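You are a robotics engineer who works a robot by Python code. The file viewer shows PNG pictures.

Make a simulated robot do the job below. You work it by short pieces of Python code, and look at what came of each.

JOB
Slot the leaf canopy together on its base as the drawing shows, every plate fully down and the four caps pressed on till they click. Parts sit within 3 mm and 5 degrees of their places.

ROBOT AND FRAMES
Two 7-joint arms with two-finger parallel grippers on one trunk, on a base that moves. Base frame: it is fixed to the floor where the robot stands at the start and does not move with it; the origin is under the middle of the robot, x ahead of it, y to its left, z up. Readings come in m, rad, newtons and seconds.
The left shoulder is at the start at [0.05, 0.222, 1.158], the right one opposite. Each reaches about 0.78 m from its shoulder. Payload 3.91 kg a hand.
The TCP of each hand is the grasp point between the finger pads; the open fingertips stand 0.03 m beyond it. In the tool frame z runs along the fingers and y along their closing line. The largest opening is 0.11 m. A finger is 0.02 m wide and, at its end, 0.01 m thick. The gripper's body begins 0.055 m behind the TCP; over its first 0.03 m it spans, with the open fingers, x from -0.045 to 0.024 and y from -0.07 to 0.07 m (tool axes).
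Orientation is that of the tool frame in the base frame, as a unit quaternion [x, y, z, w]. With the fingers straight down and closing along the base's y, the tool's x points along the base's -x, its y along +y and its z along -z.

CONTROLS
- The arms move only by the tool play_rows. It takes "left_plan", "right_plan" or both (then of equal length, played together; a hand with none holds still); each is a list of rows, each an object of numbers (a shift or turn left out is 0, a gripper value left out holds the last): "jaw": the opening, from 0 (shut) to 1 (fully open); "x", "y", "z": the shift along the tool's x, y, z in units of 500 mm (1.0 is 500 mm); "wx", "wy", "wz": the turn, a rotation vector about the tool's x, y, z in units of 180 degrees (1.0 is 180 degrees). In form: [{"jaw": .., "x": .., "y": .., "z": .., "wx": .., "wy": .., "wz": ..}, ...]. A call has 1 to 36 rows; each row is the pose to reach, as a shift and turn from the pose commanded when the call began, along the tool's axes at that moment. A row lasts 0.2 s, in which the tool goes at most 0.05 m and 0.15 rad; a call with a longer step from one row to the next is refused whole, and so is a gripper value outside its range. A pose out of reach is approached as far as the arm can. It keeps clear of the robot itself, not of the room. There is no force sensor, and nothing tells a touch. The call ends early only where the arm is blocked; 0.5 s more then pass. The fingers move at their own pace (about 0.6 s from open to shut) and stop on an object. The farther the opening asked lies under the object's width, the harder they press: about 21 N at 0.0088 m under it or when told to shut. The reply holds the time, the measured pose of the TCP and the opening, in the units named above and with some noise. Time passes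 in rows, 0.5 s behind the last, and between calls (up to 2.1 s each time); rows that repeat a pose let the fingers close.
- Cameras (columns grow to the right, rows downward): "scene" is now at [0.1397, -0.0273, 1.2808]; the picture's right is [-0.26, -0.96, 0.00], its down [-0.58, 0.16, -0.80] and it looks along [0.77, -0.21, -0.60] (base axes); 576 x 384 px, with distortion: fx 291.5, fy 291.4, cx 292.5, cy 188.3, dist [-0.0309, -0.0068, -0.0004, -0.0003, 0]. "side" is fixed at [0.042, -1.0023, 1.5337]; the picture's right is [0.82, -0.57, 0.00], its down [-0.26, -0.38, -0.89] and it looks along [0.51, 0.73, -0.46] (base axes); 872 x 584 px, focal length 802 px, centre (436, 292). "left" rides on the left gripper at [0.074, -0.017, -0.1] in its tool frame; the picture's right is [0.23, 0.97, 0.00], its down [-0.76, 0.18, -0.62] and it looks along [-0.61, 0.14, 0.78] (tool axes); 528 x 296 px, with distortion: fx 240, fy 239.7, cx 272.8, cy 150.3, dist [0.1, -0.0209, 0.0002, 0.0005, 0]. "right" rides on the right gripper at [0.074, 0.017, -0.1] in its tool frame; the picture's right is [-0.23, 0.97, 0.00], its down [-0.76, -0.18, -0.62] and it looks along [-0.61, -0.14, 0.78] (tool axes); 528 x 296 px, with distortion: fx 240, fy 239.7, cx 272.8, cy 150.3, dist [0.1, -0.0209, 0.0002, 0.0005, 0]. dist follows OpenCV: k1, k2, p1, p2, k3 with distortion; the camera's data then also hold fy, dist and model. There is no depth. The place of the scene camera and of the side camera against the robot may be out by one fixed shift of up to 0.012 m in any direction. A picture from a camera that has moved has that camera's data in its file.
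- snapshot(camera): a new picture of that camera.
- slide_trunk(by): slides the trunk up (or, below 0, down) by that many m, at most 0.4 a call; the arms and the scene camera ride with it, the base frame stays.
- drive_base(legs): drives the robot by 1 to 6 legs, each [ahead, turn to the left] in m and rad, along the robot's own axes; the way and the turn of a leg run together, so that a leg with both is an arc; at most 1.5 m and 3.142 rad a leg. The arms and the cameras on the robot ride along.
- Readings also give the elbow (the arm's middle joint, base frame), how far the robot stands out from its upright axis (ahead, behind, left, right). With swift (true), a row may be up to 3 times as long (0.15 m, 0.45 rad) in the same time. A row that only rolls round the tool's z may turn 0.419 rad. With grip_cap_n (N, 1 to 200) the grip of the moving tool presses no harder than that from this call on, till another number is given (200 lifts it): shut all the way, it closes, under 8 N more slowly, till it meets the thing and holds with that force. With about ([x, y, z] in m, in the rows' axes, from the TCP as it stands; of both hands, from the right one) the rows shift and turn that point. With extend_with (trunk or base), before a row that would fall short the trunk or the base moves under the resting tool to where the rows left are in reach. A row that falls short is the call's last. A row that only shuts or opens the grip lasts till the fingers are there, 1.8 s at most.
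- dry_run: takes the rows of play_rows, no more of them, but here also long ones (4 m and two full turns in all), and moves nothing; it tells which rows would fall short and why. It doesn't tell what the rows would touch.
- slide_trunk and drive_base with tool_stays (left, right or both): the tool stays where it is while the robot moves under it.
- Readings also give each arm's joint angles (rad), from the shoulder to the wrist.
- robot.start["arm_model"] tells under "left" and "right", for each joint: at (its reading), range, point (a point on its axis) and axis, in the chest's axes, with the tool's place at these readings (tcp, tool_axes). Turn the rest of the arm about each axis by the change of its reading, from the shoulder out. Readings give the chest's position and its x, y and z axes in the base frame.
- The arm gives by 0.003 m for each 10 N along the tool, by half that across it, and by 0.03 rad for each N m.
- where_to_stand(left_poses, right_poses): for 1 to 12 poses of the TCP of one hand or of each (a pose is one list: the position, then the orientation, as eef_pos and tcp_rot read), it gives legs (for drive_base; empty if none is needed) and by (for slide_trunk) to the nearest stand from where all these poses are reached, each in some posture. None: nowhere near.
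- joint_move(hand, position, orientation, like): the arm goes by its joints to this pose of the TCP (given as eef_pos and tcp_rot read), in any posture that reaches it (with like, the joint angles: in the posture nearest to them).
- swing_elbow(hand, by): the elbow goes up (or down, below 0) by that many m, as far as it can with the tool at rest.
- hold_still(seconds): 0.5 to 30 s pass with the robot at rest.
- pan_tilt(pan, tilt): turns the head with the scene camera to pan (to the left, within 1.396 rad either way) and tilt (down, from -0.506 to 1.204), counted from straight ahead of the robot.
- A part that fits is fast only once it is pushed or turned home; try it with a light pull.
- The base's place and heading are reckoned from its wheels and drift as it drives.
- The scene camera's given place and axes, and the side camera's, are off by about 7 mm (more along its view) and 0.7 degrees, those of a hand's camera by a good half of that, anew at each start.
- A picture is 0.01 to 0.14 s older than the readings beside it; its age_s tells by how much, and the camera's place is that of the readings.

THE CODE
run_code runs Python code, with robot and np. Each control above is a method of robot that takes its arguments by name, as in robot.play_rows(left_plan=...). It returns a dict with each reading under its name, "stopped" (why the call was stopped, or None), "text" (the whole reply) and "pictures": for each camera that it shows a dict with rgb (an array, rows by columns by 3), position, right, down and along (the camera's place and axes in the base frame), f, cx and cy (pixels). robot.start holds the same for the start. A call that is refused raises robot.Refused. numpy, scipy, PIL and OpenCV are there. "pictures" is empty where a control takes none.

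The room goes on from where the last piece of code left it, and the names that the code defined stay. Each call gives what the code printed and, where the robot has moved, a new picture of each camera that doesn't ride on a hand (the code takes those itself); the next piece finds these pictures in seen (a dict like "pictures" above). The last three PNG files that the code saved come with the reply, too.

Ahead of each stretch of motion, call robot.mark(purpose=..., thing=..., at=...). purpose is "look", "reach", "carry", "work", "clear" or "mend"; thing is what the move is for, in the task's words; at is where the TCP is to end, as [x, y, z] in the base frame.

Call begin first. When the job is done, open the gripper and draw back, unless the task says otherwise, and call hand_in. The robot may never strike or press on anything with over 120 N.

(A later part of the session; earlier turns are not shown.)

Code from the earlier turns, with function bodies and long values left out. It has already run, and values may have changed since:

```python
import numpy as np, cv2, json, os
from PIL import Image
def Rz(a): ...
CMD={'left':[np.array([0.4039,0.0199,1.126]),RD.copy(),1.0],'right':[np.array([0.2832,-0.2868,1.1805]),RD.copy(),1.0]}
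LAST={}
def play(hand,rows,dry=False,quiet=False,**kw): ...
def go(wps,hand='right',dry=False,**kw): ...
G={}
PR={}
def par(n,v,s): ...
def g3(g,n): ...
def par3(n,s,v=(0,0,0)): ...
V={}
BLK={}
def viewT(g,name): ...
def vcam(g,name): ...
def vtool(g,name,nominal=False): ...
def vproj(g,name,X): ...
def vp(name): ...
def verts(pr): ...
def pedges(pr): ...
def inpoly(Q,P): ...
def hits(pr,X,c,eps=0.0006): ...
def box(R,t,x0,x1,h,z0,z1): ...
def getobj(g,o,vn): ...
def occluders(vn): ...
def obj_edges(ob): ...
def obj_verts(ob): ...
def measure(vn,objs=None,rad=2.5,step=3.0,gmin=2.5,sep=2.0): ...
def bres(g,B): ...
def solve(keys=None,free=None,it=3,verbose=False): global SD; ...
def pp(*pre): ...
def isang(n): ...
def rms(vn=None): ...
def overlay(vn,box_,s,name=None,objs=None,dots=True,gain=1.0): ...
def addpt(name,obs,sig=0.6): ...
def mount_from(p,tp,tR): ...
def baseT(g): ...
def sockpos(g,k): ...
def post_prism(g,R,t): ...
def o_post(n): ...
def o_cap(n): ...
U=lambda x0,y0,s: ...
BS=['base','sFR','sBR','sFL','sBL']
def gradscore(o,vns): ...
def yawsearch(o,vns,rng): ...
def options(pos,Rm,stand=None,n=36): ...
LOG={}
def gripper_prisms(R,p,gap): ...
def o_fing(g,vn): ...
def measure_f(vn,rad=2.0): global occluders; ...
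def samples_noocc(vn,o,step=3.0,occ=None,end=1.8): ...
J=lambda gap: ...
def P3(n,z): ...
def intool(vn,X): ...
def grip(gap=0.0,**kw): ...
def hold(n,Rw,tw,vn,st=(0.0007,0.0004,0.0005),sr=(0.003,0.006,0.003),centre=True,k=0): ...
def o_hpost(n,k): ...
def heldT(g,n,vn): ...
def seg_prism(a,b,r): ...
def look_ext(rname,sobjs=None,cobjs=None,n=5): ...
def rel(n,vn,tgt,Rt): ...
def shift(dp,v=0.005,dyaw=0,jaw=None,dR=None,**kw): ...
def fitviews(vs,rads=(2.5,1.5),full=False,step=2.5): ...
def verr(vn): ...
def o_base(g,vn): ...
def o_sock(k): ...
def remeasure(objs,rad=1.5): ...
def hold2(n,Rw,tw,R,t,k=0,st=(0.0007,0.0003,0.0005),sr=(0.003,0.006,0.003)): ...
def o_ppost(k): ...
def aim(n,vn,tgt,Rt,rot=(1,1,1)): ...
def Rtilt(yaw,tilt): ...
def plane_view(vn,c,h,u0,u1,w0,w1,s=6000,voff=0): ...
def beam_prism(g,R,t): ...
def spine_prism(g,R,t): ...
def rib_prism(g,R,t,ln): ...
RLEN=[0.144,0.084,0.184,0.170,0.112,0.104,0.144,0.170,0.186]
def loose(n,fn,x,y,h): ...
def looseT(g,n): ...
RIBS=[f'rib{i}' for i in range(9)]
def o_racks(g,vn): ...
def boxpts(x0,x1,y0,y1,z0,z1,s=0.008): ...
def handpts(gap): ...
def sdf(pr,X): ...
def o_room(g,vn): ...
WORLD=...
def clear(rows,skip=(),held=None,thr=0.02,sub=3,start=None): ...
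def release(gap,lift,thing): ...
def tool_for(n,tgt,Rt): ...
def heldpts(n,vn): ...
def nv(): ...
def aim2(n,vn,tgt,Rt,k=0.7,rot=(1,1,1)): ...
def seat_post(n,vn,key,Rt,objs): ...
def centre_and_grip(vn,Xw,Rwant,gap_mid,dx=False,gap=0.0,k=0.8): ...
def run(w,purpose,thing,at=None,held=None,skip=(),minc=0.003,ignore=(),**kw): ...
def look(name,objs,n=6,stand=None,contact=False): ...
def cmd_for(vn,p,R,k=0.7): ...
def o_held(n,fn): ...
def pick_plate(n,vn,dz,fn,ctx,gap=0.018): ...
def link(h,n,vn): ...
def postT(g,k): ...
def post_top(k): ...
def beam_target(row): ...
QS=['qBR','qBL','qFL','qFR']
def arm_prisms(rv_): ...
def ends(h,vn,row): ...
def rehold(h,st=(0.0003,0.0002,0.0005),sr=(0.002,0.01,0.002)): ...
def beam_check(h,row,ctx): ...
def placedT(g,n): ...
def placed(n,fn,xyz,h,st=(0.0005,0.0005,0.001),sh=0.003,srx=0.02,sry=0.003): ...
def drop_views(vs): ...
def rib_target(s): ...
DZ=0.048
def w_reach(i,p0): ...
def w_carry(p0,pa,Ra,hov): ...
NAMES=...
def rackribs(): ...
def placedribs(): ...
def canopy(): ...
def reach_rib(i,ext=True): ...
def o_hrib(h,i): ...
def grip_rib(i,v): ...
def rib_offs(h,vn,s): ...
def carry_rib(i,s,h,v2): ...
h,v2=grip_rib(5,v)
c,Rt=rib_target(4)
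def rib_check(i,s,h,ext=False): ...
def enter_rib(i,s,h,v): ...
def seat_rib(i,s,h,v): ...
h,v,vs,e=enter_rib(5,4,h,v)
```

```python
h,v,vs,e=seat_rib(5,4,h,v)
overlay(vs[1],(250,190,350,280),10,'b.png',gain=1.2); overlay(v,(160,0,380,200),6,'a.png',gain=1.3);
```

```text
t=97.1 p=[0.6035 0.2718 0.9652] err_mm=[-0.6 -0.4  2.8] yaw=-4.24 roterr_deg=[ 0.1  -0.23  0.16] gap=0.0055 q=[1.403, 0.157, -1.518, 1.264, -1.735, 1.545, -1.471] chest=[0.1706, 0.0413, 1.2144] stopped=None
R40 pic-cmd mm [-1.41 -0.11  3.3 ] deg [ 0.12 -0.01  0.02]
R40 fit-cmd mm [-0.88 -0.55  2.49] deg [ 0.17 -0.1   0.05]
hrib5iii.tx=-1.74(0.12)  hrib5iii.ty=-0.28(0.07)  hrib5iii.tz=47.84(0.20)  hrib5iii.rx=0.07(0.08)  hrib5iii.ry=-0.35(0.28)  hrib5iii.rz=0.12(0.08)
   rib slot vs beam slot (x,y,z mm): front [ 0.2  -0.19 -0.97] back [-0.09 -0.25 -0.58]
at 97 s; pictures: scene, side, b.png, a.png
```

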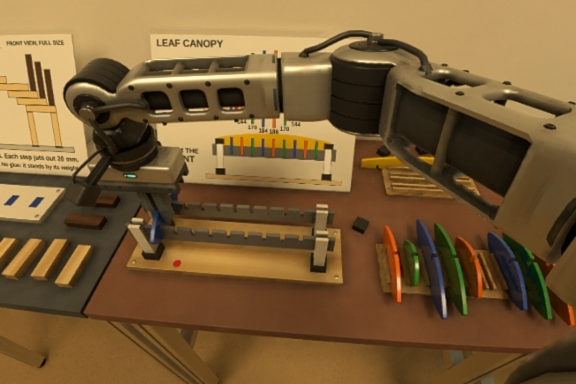

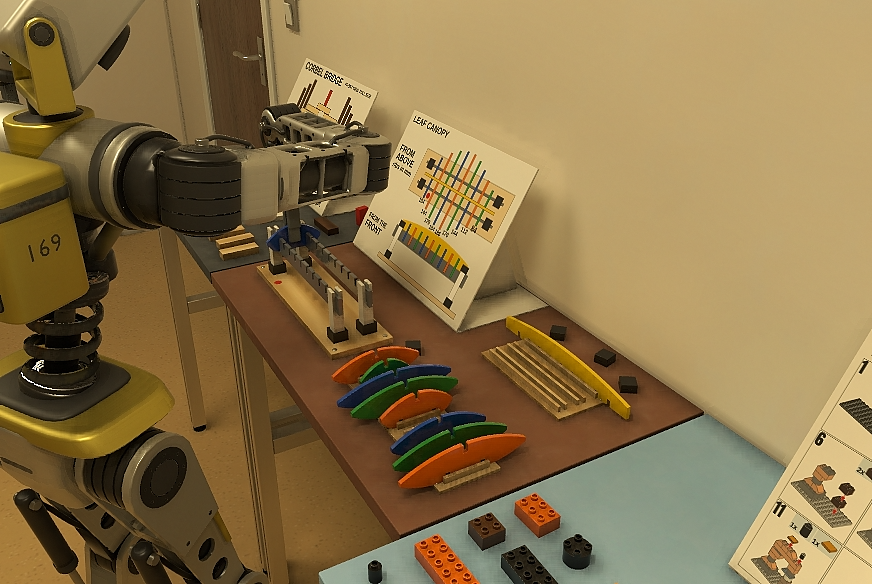

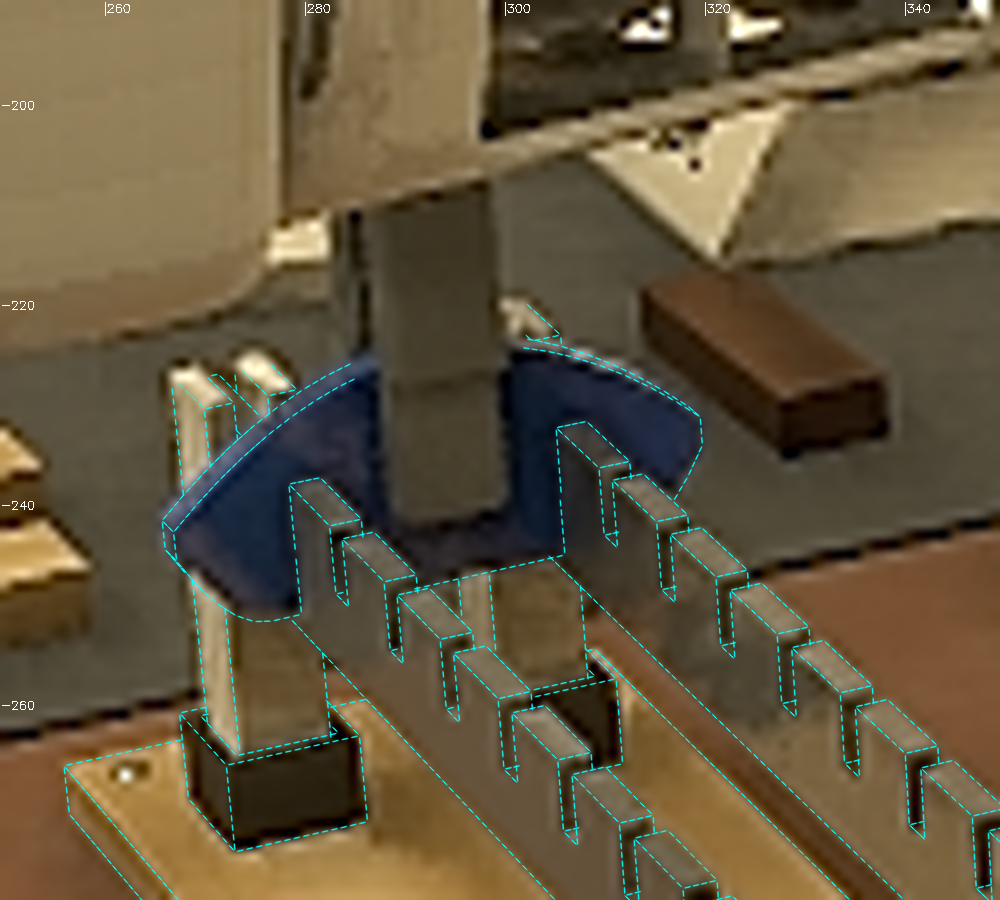

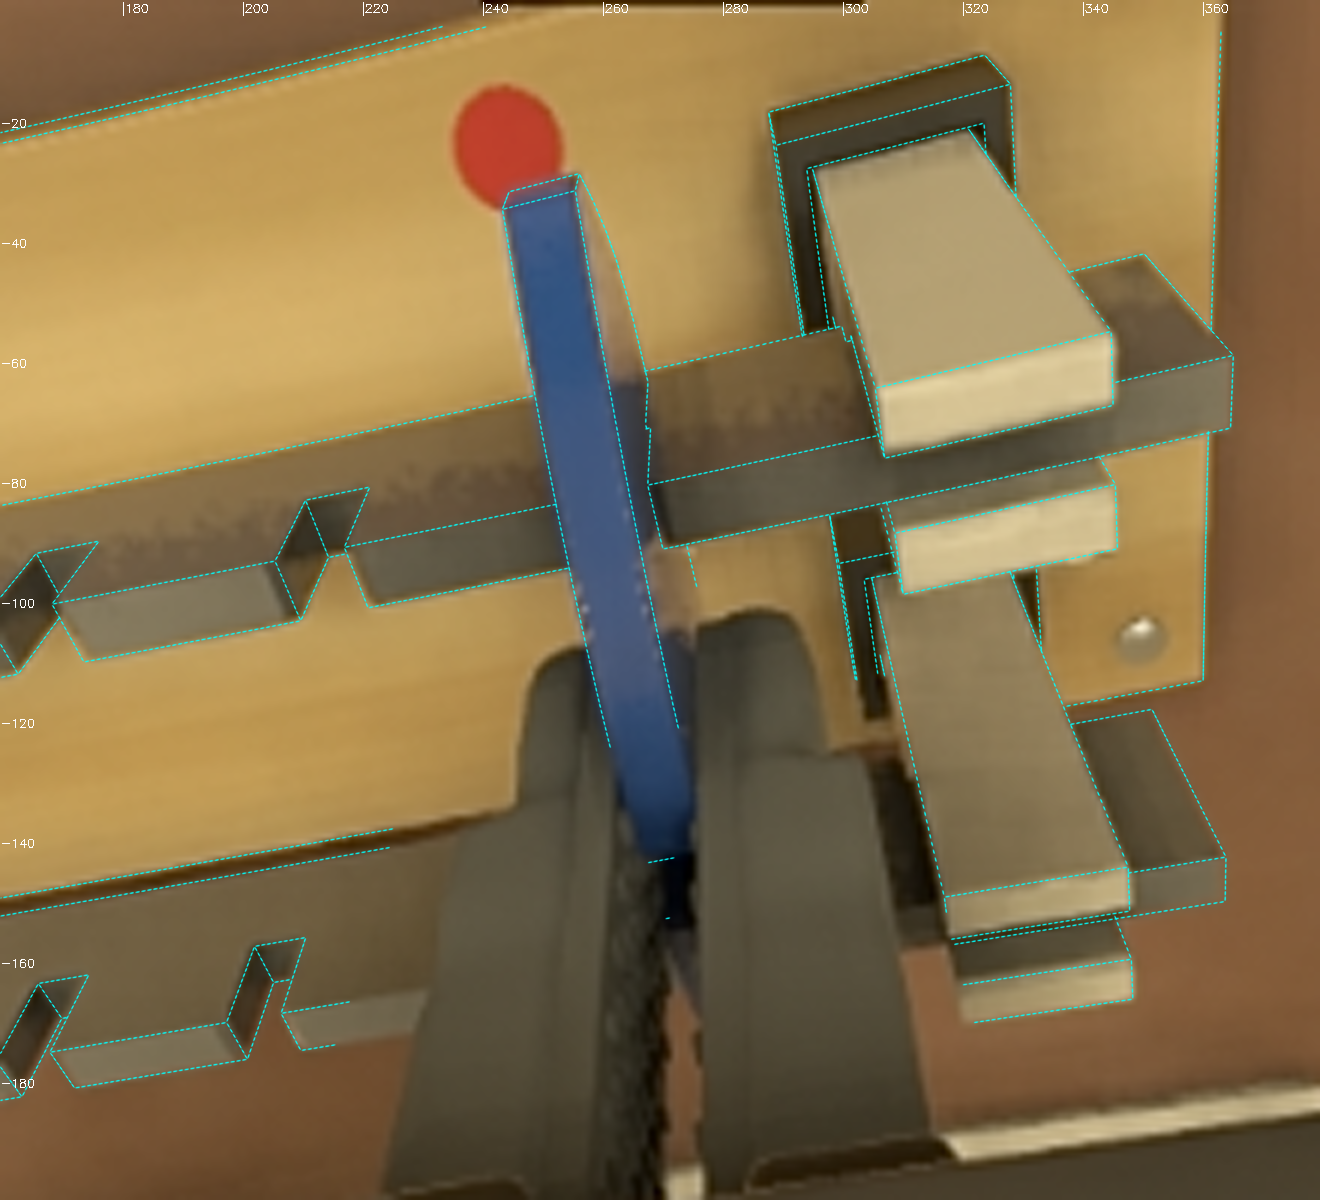

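```python
def place_rib_model(i,s,h,v):
    R,t=heldT(G,h,v); Rb,tb=baseT(G); e=Rb.T@(t-tb); n=f'pr{s+4}'
    placed(n,lambda g,R_,t_,i=i:rib_prism(g,R_,t_,g[f'len{i}']),(e[0],e[1],0.0565),np.arctan2(*(Rb.T@R)[[1,0],0]),st=(0.0003,0.0003,0.0007),sh=0.008,srx=0.015,sry=0.006)
def refresh():
    fr=['pF','pB']+placedribs()
    for k in [k for k in BLK if k[1] in fr]: BLK.pop(k)
    for n in fr:
        for c_,sg in(('.tx',0.0002),('.ty',0.0003),('.h',0.001 if n in('pF','pB') else 0.006),('.rx',0.006 if n in('pF','pB') else 0.015)): PR[n+c_]=(G[n+c_],sg)
        for c_,sg in(('.tz',0.00015),('.ry',0.0005)):
            if n in('pF','pB'): PR[n+c_]=(G[n+c_],sg)
def prune():
    keep=set(['S0','C0','C2','L0','R0','R2','R3','R4','R5','R6','R9','R11','R14','R15','R17','R21','R23','R26','R28','S28','C28','R31','R36'])
    for k in [k for k in BLK if k[0] not in keep and k[1] not in RIBS]: BLK.pop(k)
def cycle(i,s):
    refresh(); prune()
    v=reach_rib(i,ext=False); e=intool(v,looseT(G,f'rib{i}')[1]); assert abs(e[0])<0.003 and abs(e[1])<0.003 and abs(e[2]-DZ)<0.003
    h,v2=grip_rib(i,v); assert 0.004<LAST['right_finger_gap']<0.0065
    h,v,vs=carry_rib(i,s,h,v2); print(' '.join(f"{k[1]}:{np.median(np.abs(bres(G,B)*B['sig'])):.2f}" for k,B in BLK.items() if k[0]==v and k[1] in(h,'pF','pB')))
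    return h,v,vs
def finish(i,s,h,v):
    e=rib_offs(h,v,s); assert np.abs(e[:,:2]).max()<0.003 and np.abs(e[:,2]-0.032).max()<0.003
    h,v,vs,e=enter_rib(i,s,h,v)
    assert np.abs(e[:,2]-0.0072).max()<0.0017, 'not entered'
    h,v,vs,e=seat_rib(i,s,h,v)
    assert np.abs(e[:,2]+0.0007).max()<0.0012, 'not seated'
    place_rib_model(i,s,h,v); return h,v,vs
place_rib_model(5,4,h,v)
r=release(0.016,0.0025,NAMES[5])
h,v,vs=cycle(0,3); pp('pF','pB','pr')
overlay(vs[1],(250,190,350,280),10,'b.png',gain=1.2); overlay(v,(160,0,380,200),6,'a.png',gain=1.3);
```

```text
t=97.8 p=[0.6035 0.2717 0.9649] err_mm=[-0.6 -0.5  0. ] yaw=-4.24 roterr_deg=[-0.01 -0.23  0.16] gap=0.0156 q=[1.403, 0.157, -1.518, 1.265, -1.735, 1.546, -1.47] chest=[0.1709, 0.0415, 1.2143] stopped=None
clearance mm (row of 15): hand-pr8 4.1(0), hand-rib1 5.1(14), hand-rib0 6.8(14), hand-qFL 8.6(0), hand-qBL 9.8(0), hand-racks 11.6(14), hand-pF 12.3(0), hand-pB 13.9(0)
t=101.3 p=[ 0.5559 -0.1045  0.902 ] err_mm=[ 0.5 -0.4 -0.8] yaw=-5.27 roterr_deg=[ 0.12  0.11 -0.07] gap=0.0199 q=[1.084, 1.477, -1.588, 2.337, -1.963, 1.248, -1.634] chest=[0.1709, 0.0415, 1.2143] stopped=None
R41 pic-cmd mm [ 0.28 -2.2   0.41] deg [ 0.1   0.13 -0.25]
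R41 fit-cmd mm [ 0.05 -1.24  0.16] deg [ 0.09  0.16 -0.24]
rib0.x=555.20(0.13)  rib0.y=-104.19(0.07)  rib0.h=-5.31(0.04)  rib0.rx=-0.24(0.08)
rib in tool [ 0.27  1.1  48.16]
t=102.3 p=[ 0.5554 -0.104   0.9016] err_mm=[-0.1 -0.9 -1.2] yaw=-5.27 roterr_deg=[ 0.11 -0.01 -0.07] gap=0.0058 q=[1.084, 1.473, -1.587, 2.337, -1.965, 1.25, -1.63] chest=[0.1709, 0.0415, 1.2143] stopped=None
hrib0 in hand [ 0.27  1.1  48.16] [ 0.31 -0.17 -0.13]
R42 pic-cmd mm [-0.48 -0.5  -0.21] deg [ 0.21  0.11 -0.25]
R42 fit-cmd mm [-0.14 -1.04  0.1 ] deg [ 0.11  0.07 -0.19]
hrib0.tx=0.13(0.15)  hrib0.ty=-0.21(0.08)  hrib0.tz=48.15(0.15)  hrib0.rx=0.23(0.09)  hrib0.ry=-0.09(0.04)  hrib0.rz=-0.09(0.07)
clearance mm (row of 14): held-racks 0.0(0), held-pF 6.8(13), held-pB 6.8(13), held-table 9.2(0), hand-pr8 13.5(13), hand-rib1 13.7(0), hand-racks 15.4(0)
t=105.5 p=[0.6015 0.2436 0.9966] err_mm=[-1.  -0.2 -1.3] yaw=-4.24 roterr_deg=[-0.06 -0.08  0.12] gap=0.0058 q=[1.433, 0.264, -1.475, 1.426, -1.71, 1.609, -1.424] chest=[0.1708, 0.0412, 1.2163] stopped=None
R43 pic-cmd mm [-0.84 -0.3  -0.62] deg [-0.08  0.    0.04]
R43 fit-cmd mm [-1.35 -1.   -0.91] deg [-0.01  0.03  0.15]
hrib0i.tx=-0.01(0.12)  hrib0i.ty=-0.16(0.06)  hrib0i.tz=47.90(0.12)  hrib0i.rx=0.09(0.06)  hrib0i.ry=-0.09(0.10)  hrib0i.rz=-0.03(0.06)
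   rib slot vs beam slot (x,y,z mm): front [-1.02 -1.02 31.29] back [-1.28 -0.66 31.26]
hrib0i:0.17 pF:0.12 pB:0.13
pF.tx=-26.06(0.04)  pF.ty=-0.66(0.07)  pF.tz=52.47(0.08)  pF.h=-90.02(0.02)  pF.rx=0.03(0.09)  pF.ry=0.10(0.03)
pB.tx=26.23(0.06)  pB.ty=-0.15(0.08)  pB.tz=52.70(0.09)  pB.h=-89.99(0.02)  pB.rx=0.02(0.12)  pB.ry=-0.05(0.03)
pr8.tx=-0.16(0.14)  pr8.ty=111.35(0.09)  pr8.tz=56.63(0.20)  pr8.h=0.68(0.08)  pr8.rx=0.34(0.12)  pr8.ry=-0.59(0.18)
at 106 s; pictures: scene, side, b.png, a.png
```

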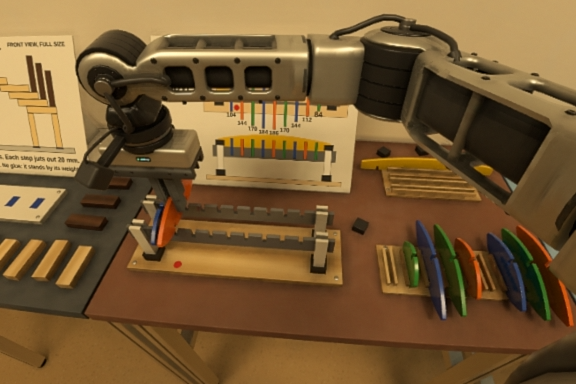

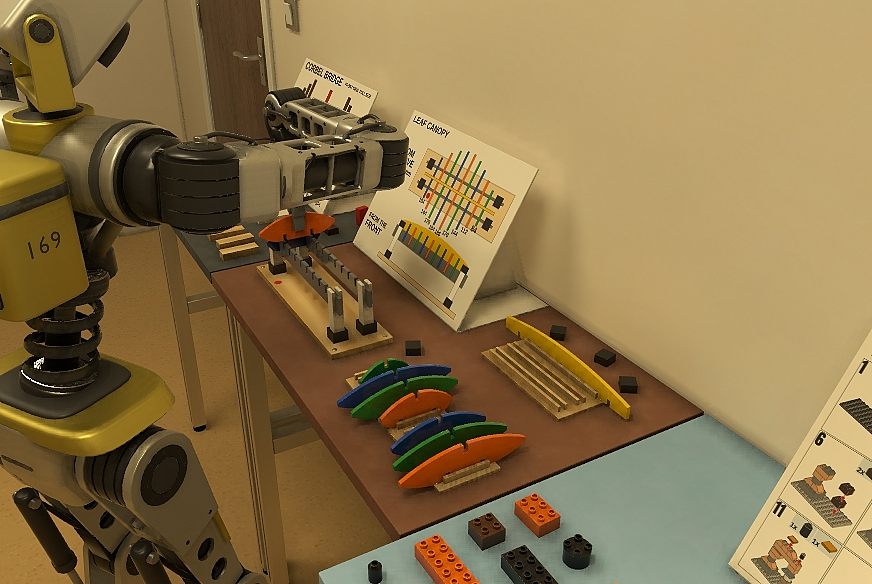

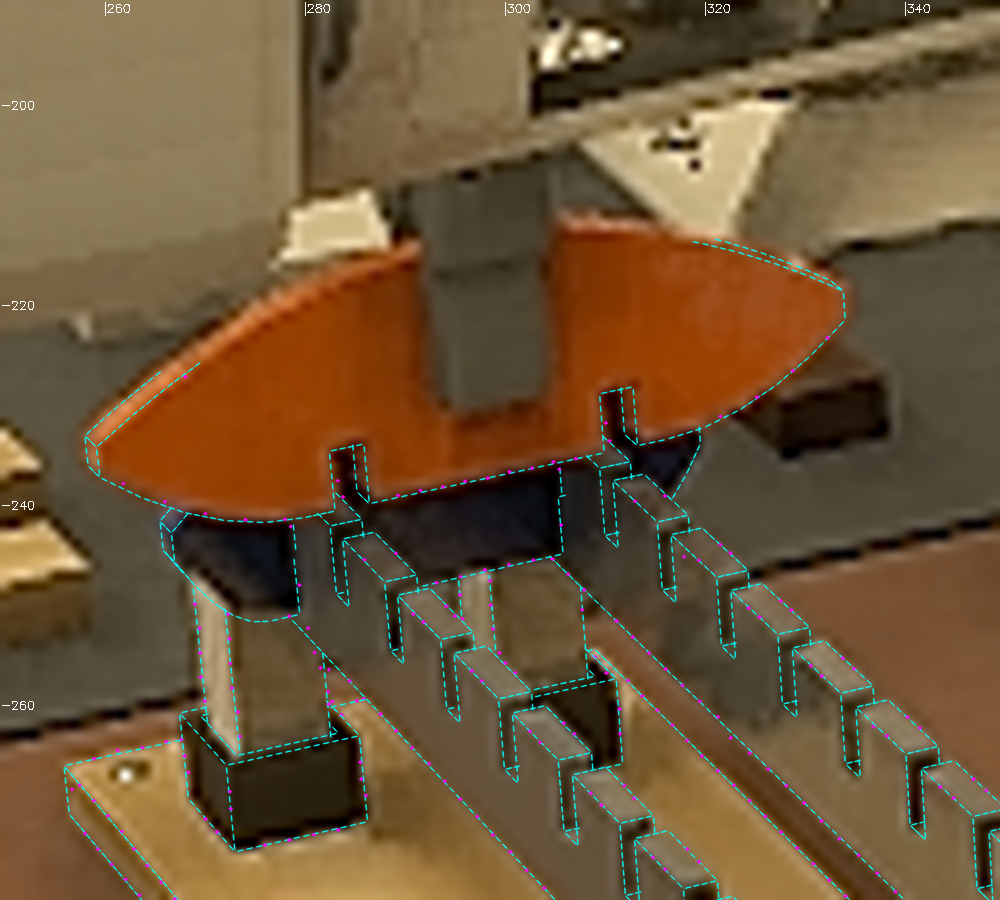

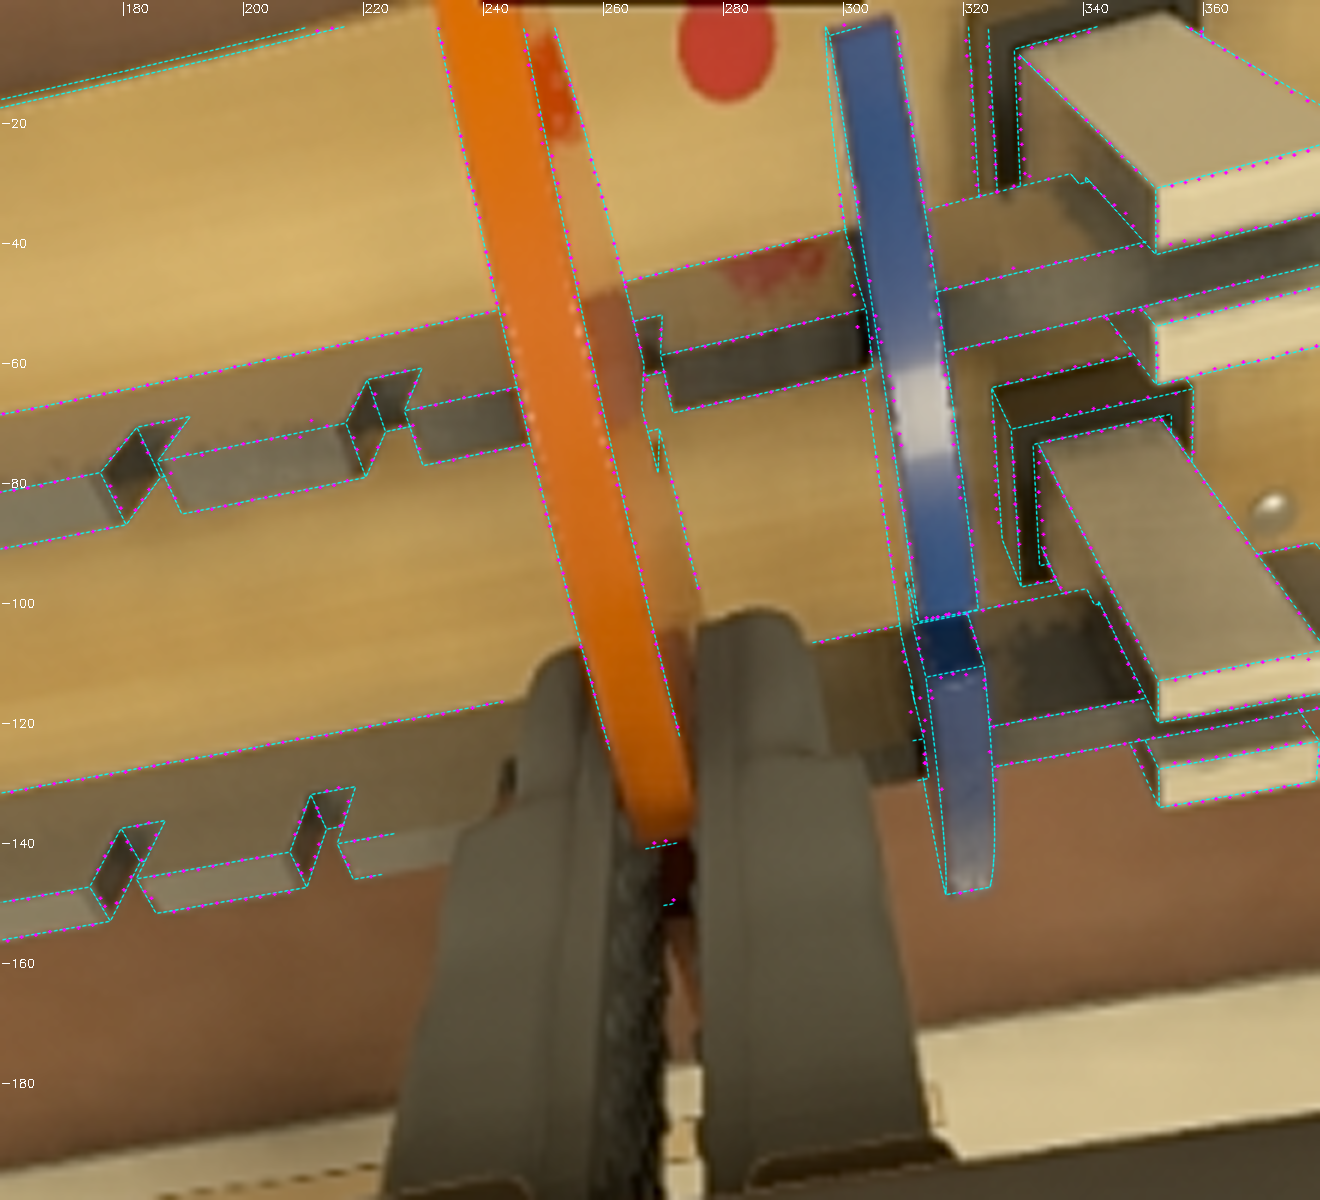

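```python
def enter_rib(i,s,h,v):
    c,Rt=rib_target(s); pa,Ra=aim2(h,v,c,Rt,k=0.95)
    go([dict(p=pa+[0,0,0.022],R=Ra,v=0.007,r=0.002),dict(p=pa+[0,0,0.0075],v=0.005)])
    return rib_check(i,s,h)
h,v,vs=finish(0,3,h,v)
overlay(vs[1],(250,190,350,280),10,'b.png',gain=1.2); overlay(v,(160,0,380,200),6,'a.png',gain=1.3);
```

```text
rib slot vs beam slot (x,y,z mm): front [-1.02 -1.02 31.29] back [-1.28 -0.66 31.26]
t=106.9 p=[0.6044 0.2442 0.9772] err_mm=[ 0.8 -0.2  3.1] yaw=-4.70 roterr_deg=[ 0.01 -0.06  0.02] gap=0.0058 q=[1.401, 0.258, -1.496, 1.405, -1.737, 1.574, -1.429] chest=[0.1703, 0.0408, 1.2165] stopped=None
R44 pic-cmd mm [-0.11 -0.41  3.51] deg [ 0.04  0.05 -0.13]
R44 fit-cmd mm [-0.35 -1.2   3.78] deg [0.1  0.11 0.01]
hrib0ii.tx=-0.08(0.17)  hrib0ii.ty=-0.23(0.07)  hrib0ii.tz=48.39(0.36)  hrib0ii.rx=0.11(0.07)  hrib0ii.ry=-0.26(0.33)  hrib0ii.rz=-0.07(0.07)
   rib slot vs beam slot (x,y,z mm): front [ 1.05 -0.12 11.62] back [ 0.8  -0.19 11.69]
Traceback (most recent call last):
  File "code64", line 6, in <module>
    h,v,vs=finish(0,3,h,v)
           ~~~~~~^^^^^^^^^
  File "code63", line 24, in finish
    assert np.abs(e[:,2]-0.0072).max()<0.0017, 'not entered'
           ^^^^^^^^^^^^^^^^^^^^^^^^^^^^^^^^^^
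AssertionError: not entered
at 107 s; pictures: scene, side
```

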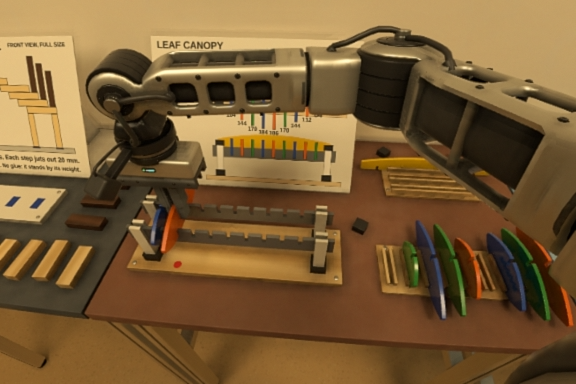

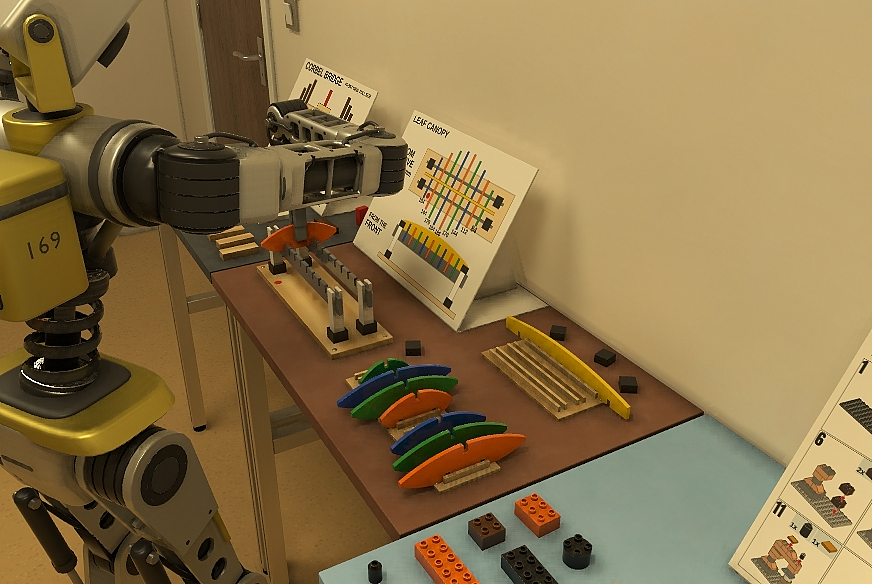

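```python
hh='hrib0ii'; vv='R44'; c,Rt=rib_target(3); p=CMD['right'][0]
Rb=Rz(G['base.h']); q=p+Rb@[-0.0009,0.0001,0]+[0,0,0.0052]
robot.mark(purpose='mend',thing=NAMES[0],at=(q-[0,0,0.0128]).tolist())
r=play('right',[(p+[0,0,0.0045],CMD['right'][1],0.0),(q,CMD['right'][1],0.0)])
h,v,vs,e=rib_check(0,3,'hrib0i',ext=True)
overlay(vs[1],(250,190,350,280),10,'b.png',gain=1.2); overlay(v,(160,0,380,200),6,'a.png',gain=1.3);
```

```text
t=107.6 p=[0.6017 0.2438 0.9782] err_mm=[-1.  -0.8 -1.1] yaw=-4.70 roterr_deg=[-0.1   0.06  0.02] gap=0.0058 q=[1.403, 0.26, -1.494, 1.41, -1.733, 1.578, -1.424] chest=[0.1708, 0.0412, 1.2162] stopped=None
R45 pic-cmd mm [ 0.4   0.26 -1.06] deg [-0.04  0.05 -0.06]
R45 fit-cmd mm [-0.72 -1.22 -0.86] deg [-0.02  0.01  0.01]
hrib0ii.tx=-0.00(0.14)  hrib0ii.ty=-0.19(0.06)  hrib0ii.tz=48.36(0.14)  hrib0ii.rx=0.09(0.06)  hrib0ii.ry=0.06(0.19)  hrib0ii.rz=-0.04(0.06)
   rib slot vs beam slot (x,y,z mm): front [-0.15 -0.11 12.31] back [-0.41 -0.19 12.19]
at 108 s; pictures: scene, side, b.png, a.png
```

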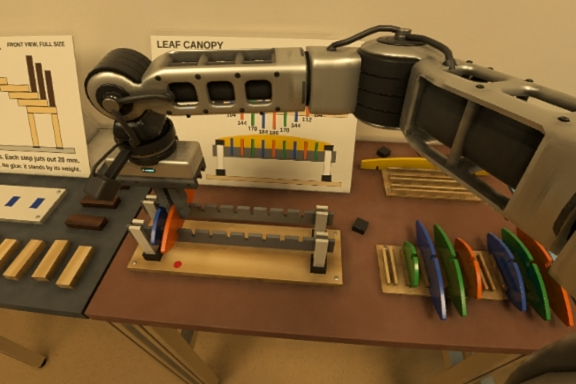

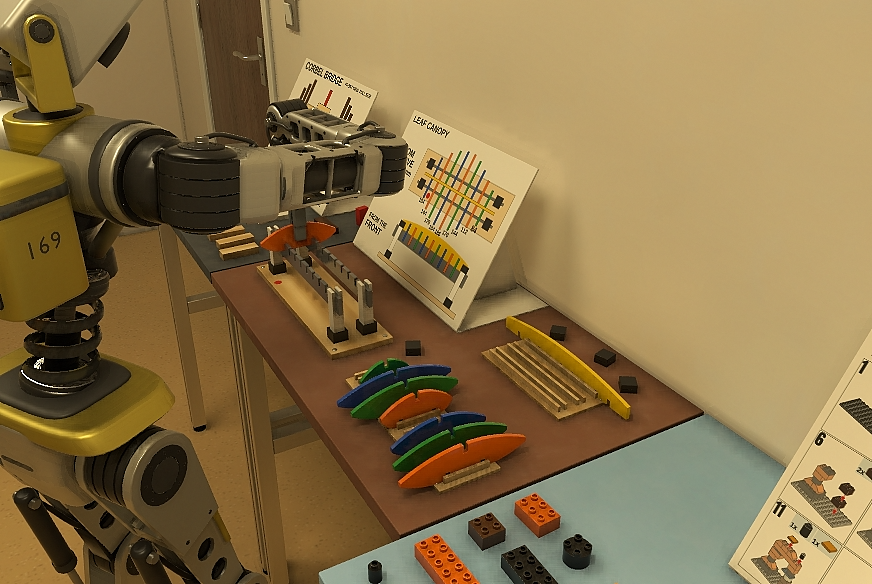

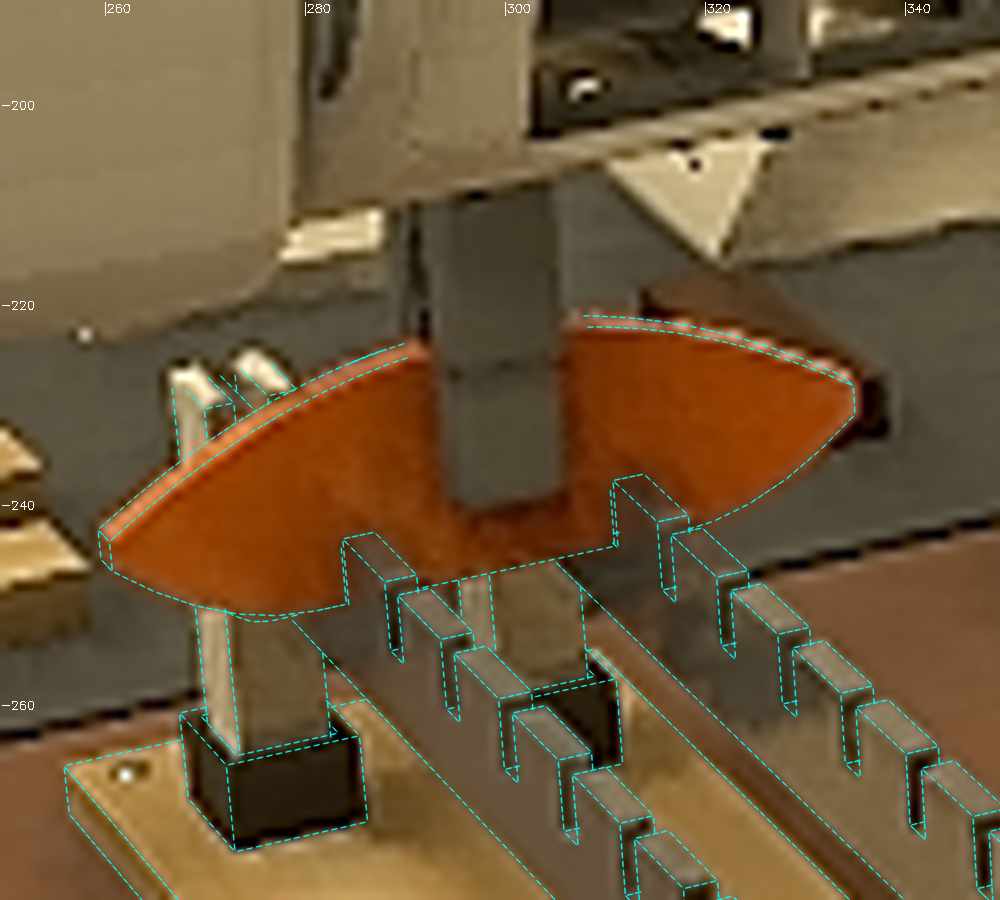

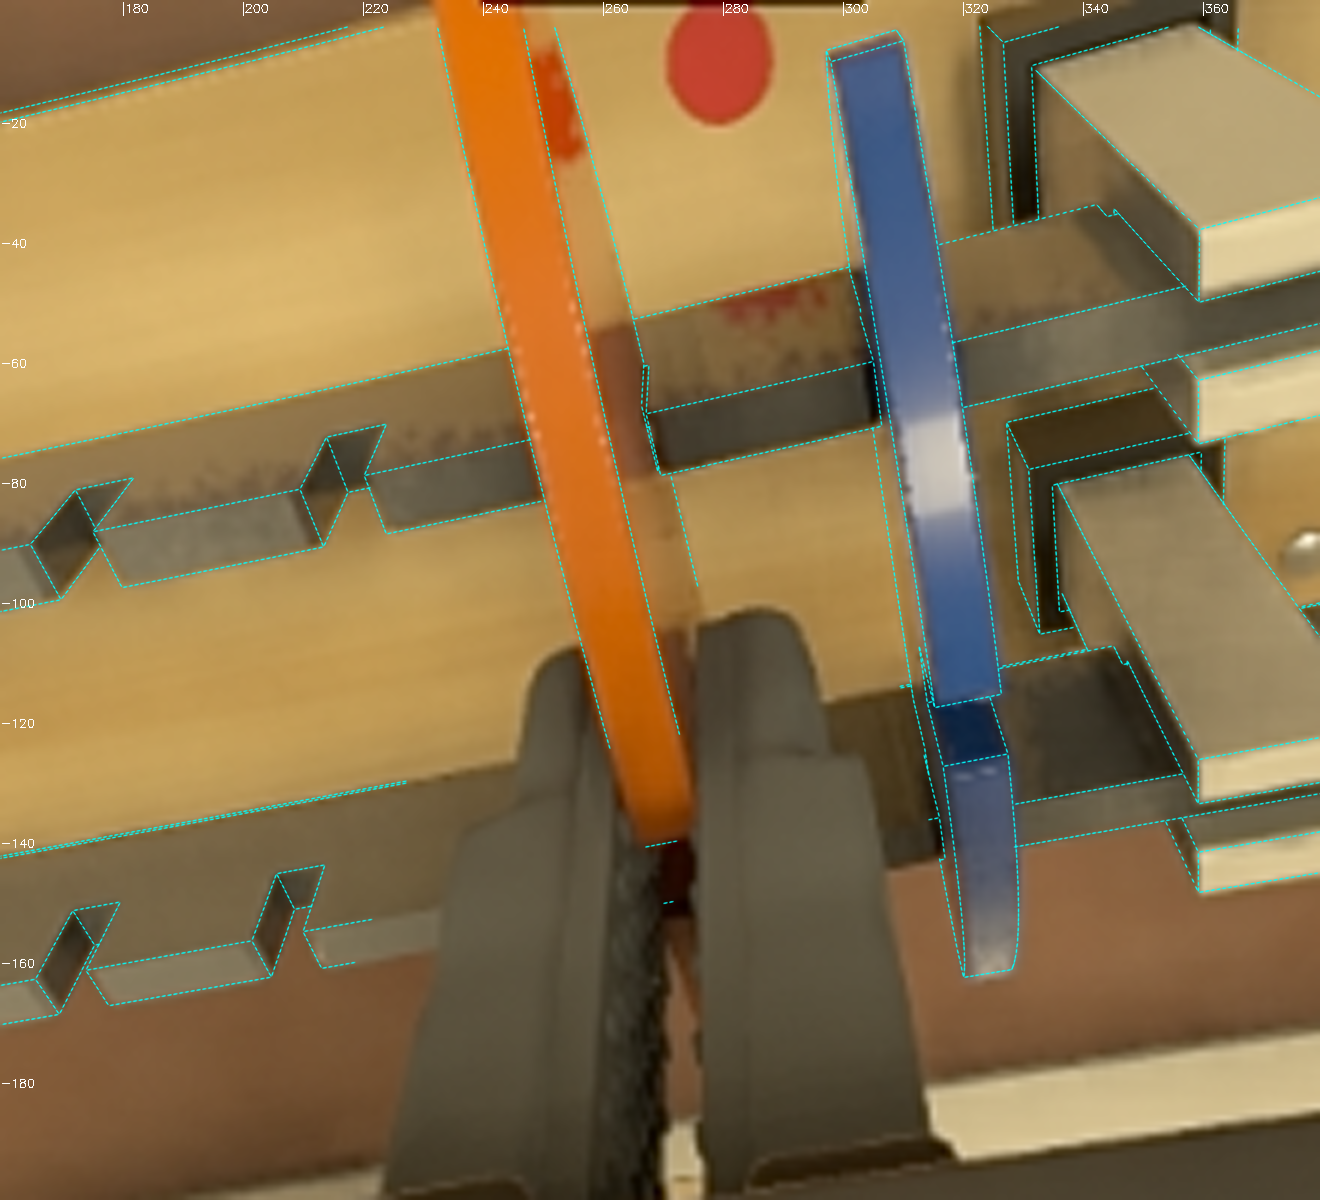

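```python
p=CMD['right'][0]
r=go([dict(p=p+Rb@[0.0001,0.0001,0]+[0,0,-0.0048],v=0.003)])
h,v,vs,e=rib_check(0,3,'hrib0i')
assert np.abs(e[:,2]-0.0072).max()<0.0017, 'not entered'
h,v,vs,e=seat_rib(0,3,h,v)
assert np.abs(e[:,2]+0.0007).max()<0.0012, 'not seated'
place_rib_model(0,3,h,v)
overlay(vs[1],(250,190,350,280),10,'b.png',gain=1.2); overlay(v,(160,0,380,200),6,'a.png',gain=1.3);
for vn in LOG:
    if int(vn[1:])>=36: 
        R,t=vtool(G,vn); L=LOG[vn]; print(vn,np.round((t-L['cmd'][0])*1000,2),'pic',np.round((vtool(G,vn,True)[1]-t)*1000,1),'read',np.round((L['read'][0]-t)*1000,1))
```

```text
t=108.6 p=[0.6023 0.2448 0.9729] err_mm=[-0.5  0.1 -1.6] yaw=-4.70 roterr_deg=[-0.1   0.06  0.02] gap=0.0058 q=[1.396, 0.258, -1.499, 1.407, -1.74, 1.569, -1.426] chest=[0.1708, 0.0412, 1.2163] stopped=None
R46 pic-cmd mm [ 0.18 -0.94 -1.17] deg [-0.15  0.1  -0.15]
R46 fit-cmd mm [-1.46 -1.23 -0.52] deg [-0.03 -0.22  0.04]
hrib0ii.tx=-0.11(0.17)  hrib0ii.ty=-0.21(0.07)  hrib0ii.tz=48.36(0.35)  hrib0ii.rx=0.08(0.07)  hrib0ii.ry=-0.25(0.33)  hrib0ii.rz=-0.06(0.07)
   rib slot vs beam slot (x,y,z mm): front [-0.62 -0.13  7.61] back [-0.87 -0.16  7.98]
t=109.6 p=[0.602  0.2438 0.9661] err_mm=[-1.2 -0.9  2.1] yaw=-4.70 roterr_deg=[0.01 0.06 0.02] gap=0.0058 q=[1.384, 0.257, -1.506, 1.398, -1.751, 1.553, -1.431] chest=[0.1705, 0.041, 1.2164] stopped=None
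R47 pic-cmd mm [-0.2   0.31  2.04] deg [-0.07  0.06 -0.19]
R47 fit-cmd mm [-1.81 -1.04  1.69] deg [-0.04 -0.39  0.1 ]
hrib0iii.tx=-0.05(0.15)  hrib0iii.ty=-0.22(0.06)  hrib0iii.tz=48.43(0.16)  hrib0iii.rx=0.09(0.07)  hrib0iii.ry=0.28(0.21)  hrib0iii.rz=-0.01(0.06)
   rib slot vs beam slot (x,y,z mm): front [-0.49  0.09 -0.59] back [-0.74  0.06 -0.55]
R36 [-1.44 -0.19 -0.51] pic [ 0.9  0.  -0.8] read [0.  0.9 0.5]
R37 [-1.54 -0.16 -0.47] pic [ 1.1 -0.  -0.7] read [0.2 1.  0.6]
R38 [-0.88 -0.55 -0.06] pic [-0.6  1.2 -0.2] read [0.1 1.4 0.8]
R39 [-0.98 -0.43 -0.14] pic [ 0.3 -0.5 -0.1] read [0.8 0.2 1.6]
R40 [-0.88 -0.55  2.49] pic [-0.5  0.4  0.8] read [0.3 0.2 0.4]
R41 [ 0.05 -1.24  0.16] pic [ 0.2 -1.   0.3] read [ 0.4  0.9 -0.9]
R42 [-0.14 -1.04  0.1 ] pic [-0.3  0.5 -0.3] read [-0.   0.2 -1.3]
R43 [-1.35 -1.   -0.91] pic [0.5 0.7 0.3] read [ 0.3  0.8 -0.4]
R44 [-0.35 -1.2   3.78] pic [ 0.2  0.8 -0.3] read [ 1.1  1.  -0.7]
R45 [-0.72 -1.22 -0.86] pic [ 1.1  1.5 -0.2] read [-0.3  0.4 -0.2]
R46 [-1.46 -1.23 -0.52] pic [ 1.6  0.3 -0.7] read [ 0.9  1.3 -1.1]
R47 [-1.81 -1.04  1.69] pic [1.6 1.4 0.3] read [0.6 0.1 0.4]
at 110 s; pictures: scene, side, b.png, a.png
```

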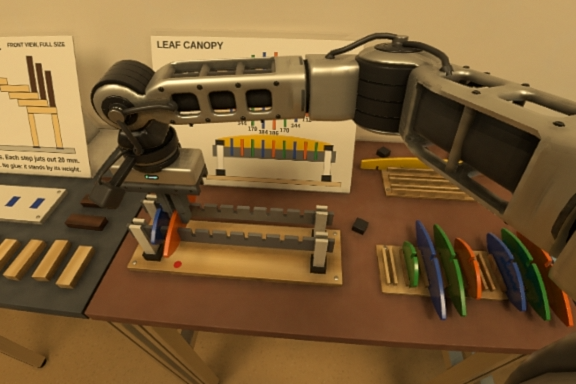

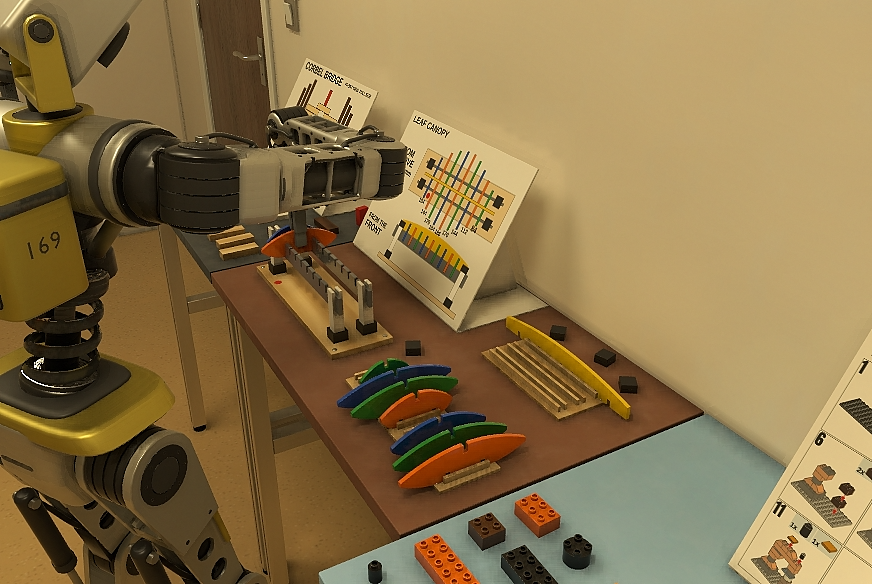

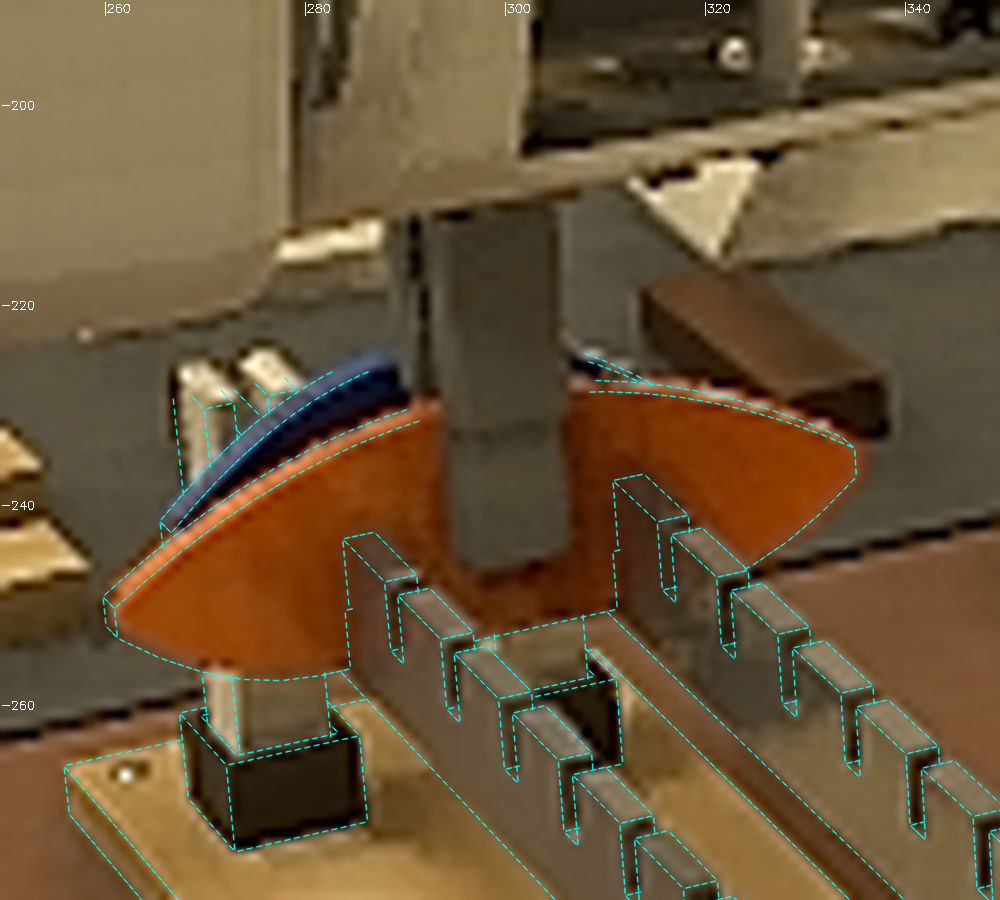

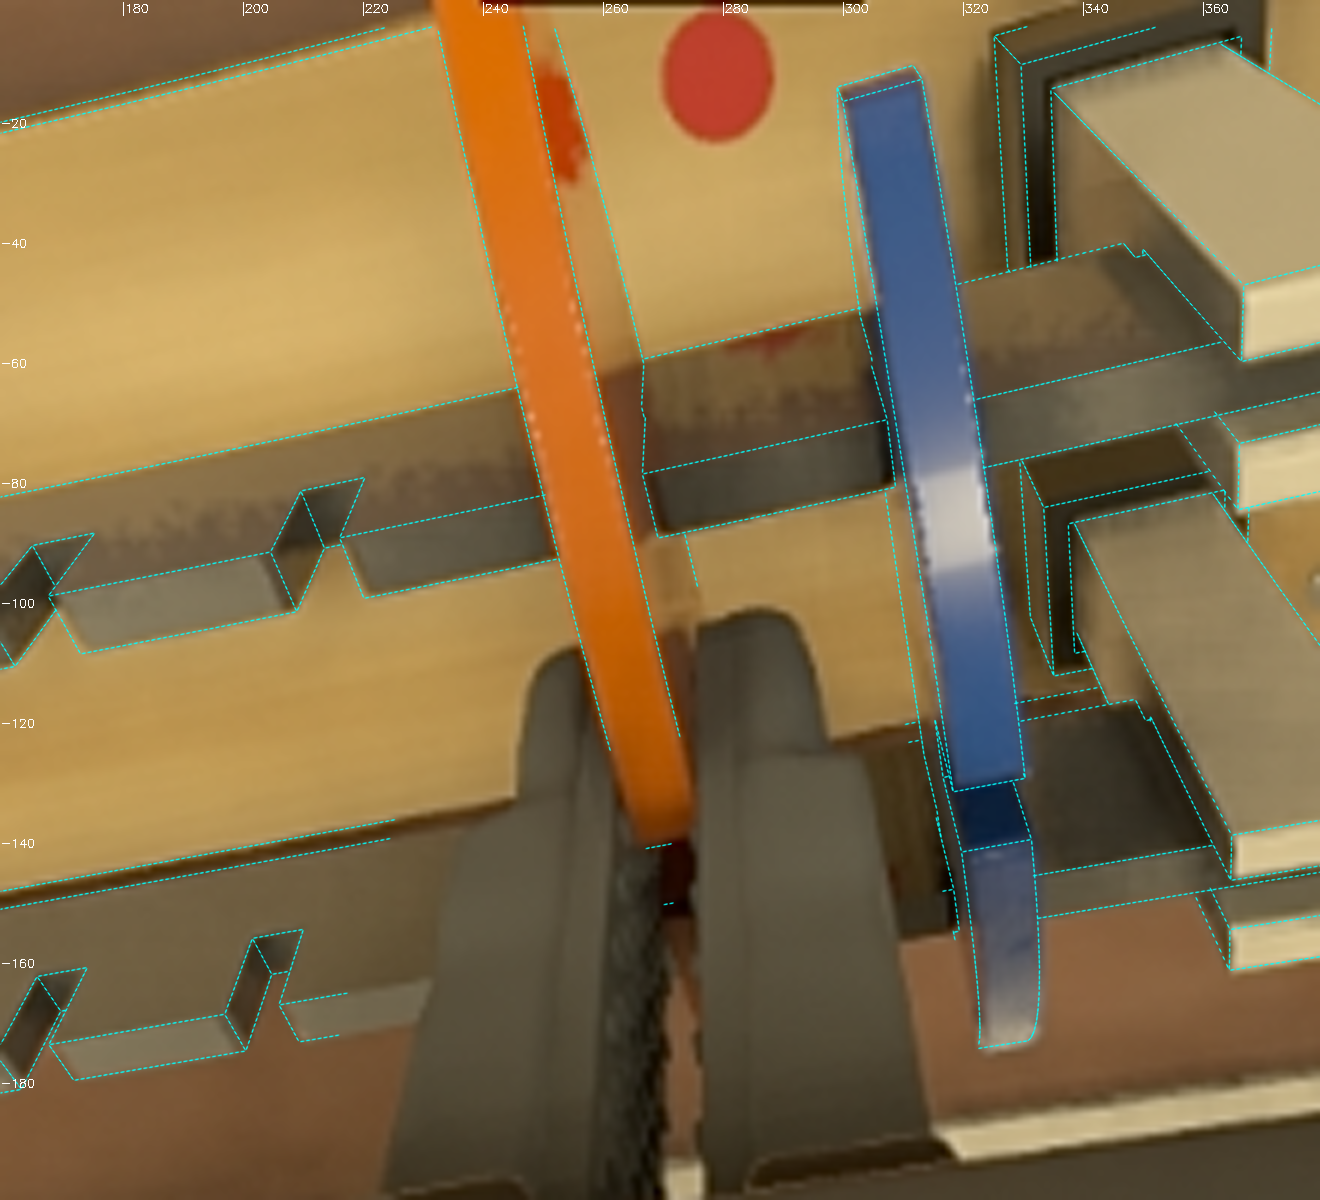

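```python
ims=[overlay(x,(250,120,300,170),9,objs=[o],gain=1.6) for x,o in (('R41','rib0'),('R42','hrib0'),('R43','hrib0i'))]
raw=[overlay(x,(250,120,300,170),9,objs=[],gain=1.6) for x in ('R41','R42','R43')]
Image.fromarray(np.vstack([np.hstack(ims),np.hstack(raw)])).save('a.png')
def held_view(vn,h,u0,u1,w0,w1,s,voff):
    R,t=heldT(G,h,vn); uu,ww=np.meshgrid(np.arange(u0,u1,1/s),np.arange(w1,w0,-1/s))
    X=t+np.c_[uu.ravel(),np.full(uu.size,voff),ww.ravel()]@R.T; uv=vproj(G,vn,X).reshape(*uu.shape,2).astype(np.float32)
    im=np.ascontiguousarray(cv2.remap(np.clip(255*(V[vn]['p']['fl']/255)**0.7,0,255).astype(np.uint8),uv[...,0],uv[...,1],cv2.INTER_CUBIC))
    P=np.array(getobj(G,h,vn)['prisms'][0][2]); Pp=np.c_[(P[:,0]-u0)*s,(w1-P[:,1])*s]
    cv2.polylines(im,[np.round(Pp*8).astype(np.int32)],True,(0,255,255),1,cv2.LINE_AA,3); return im
Image.fromarray(np.vstack([held_view('S43','hrib0i',-0.08,0.08,-0.008,0.052,8500,-0.003),held_view('S38','hrib5i',-0.08,0.08,-0.008,0.052,8500,-0.003)])).save('b.png')
Image.fromarray(np.hstack([overlay('R36',(375,95,420,140),15,objs=[],gain=1.6),overlay('R36',(145,140,190,185),15,objs=[],gain=1.6)])).save('c.png')
```

```text
at 110 s; pictures: a.png, b.png, c.png
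```

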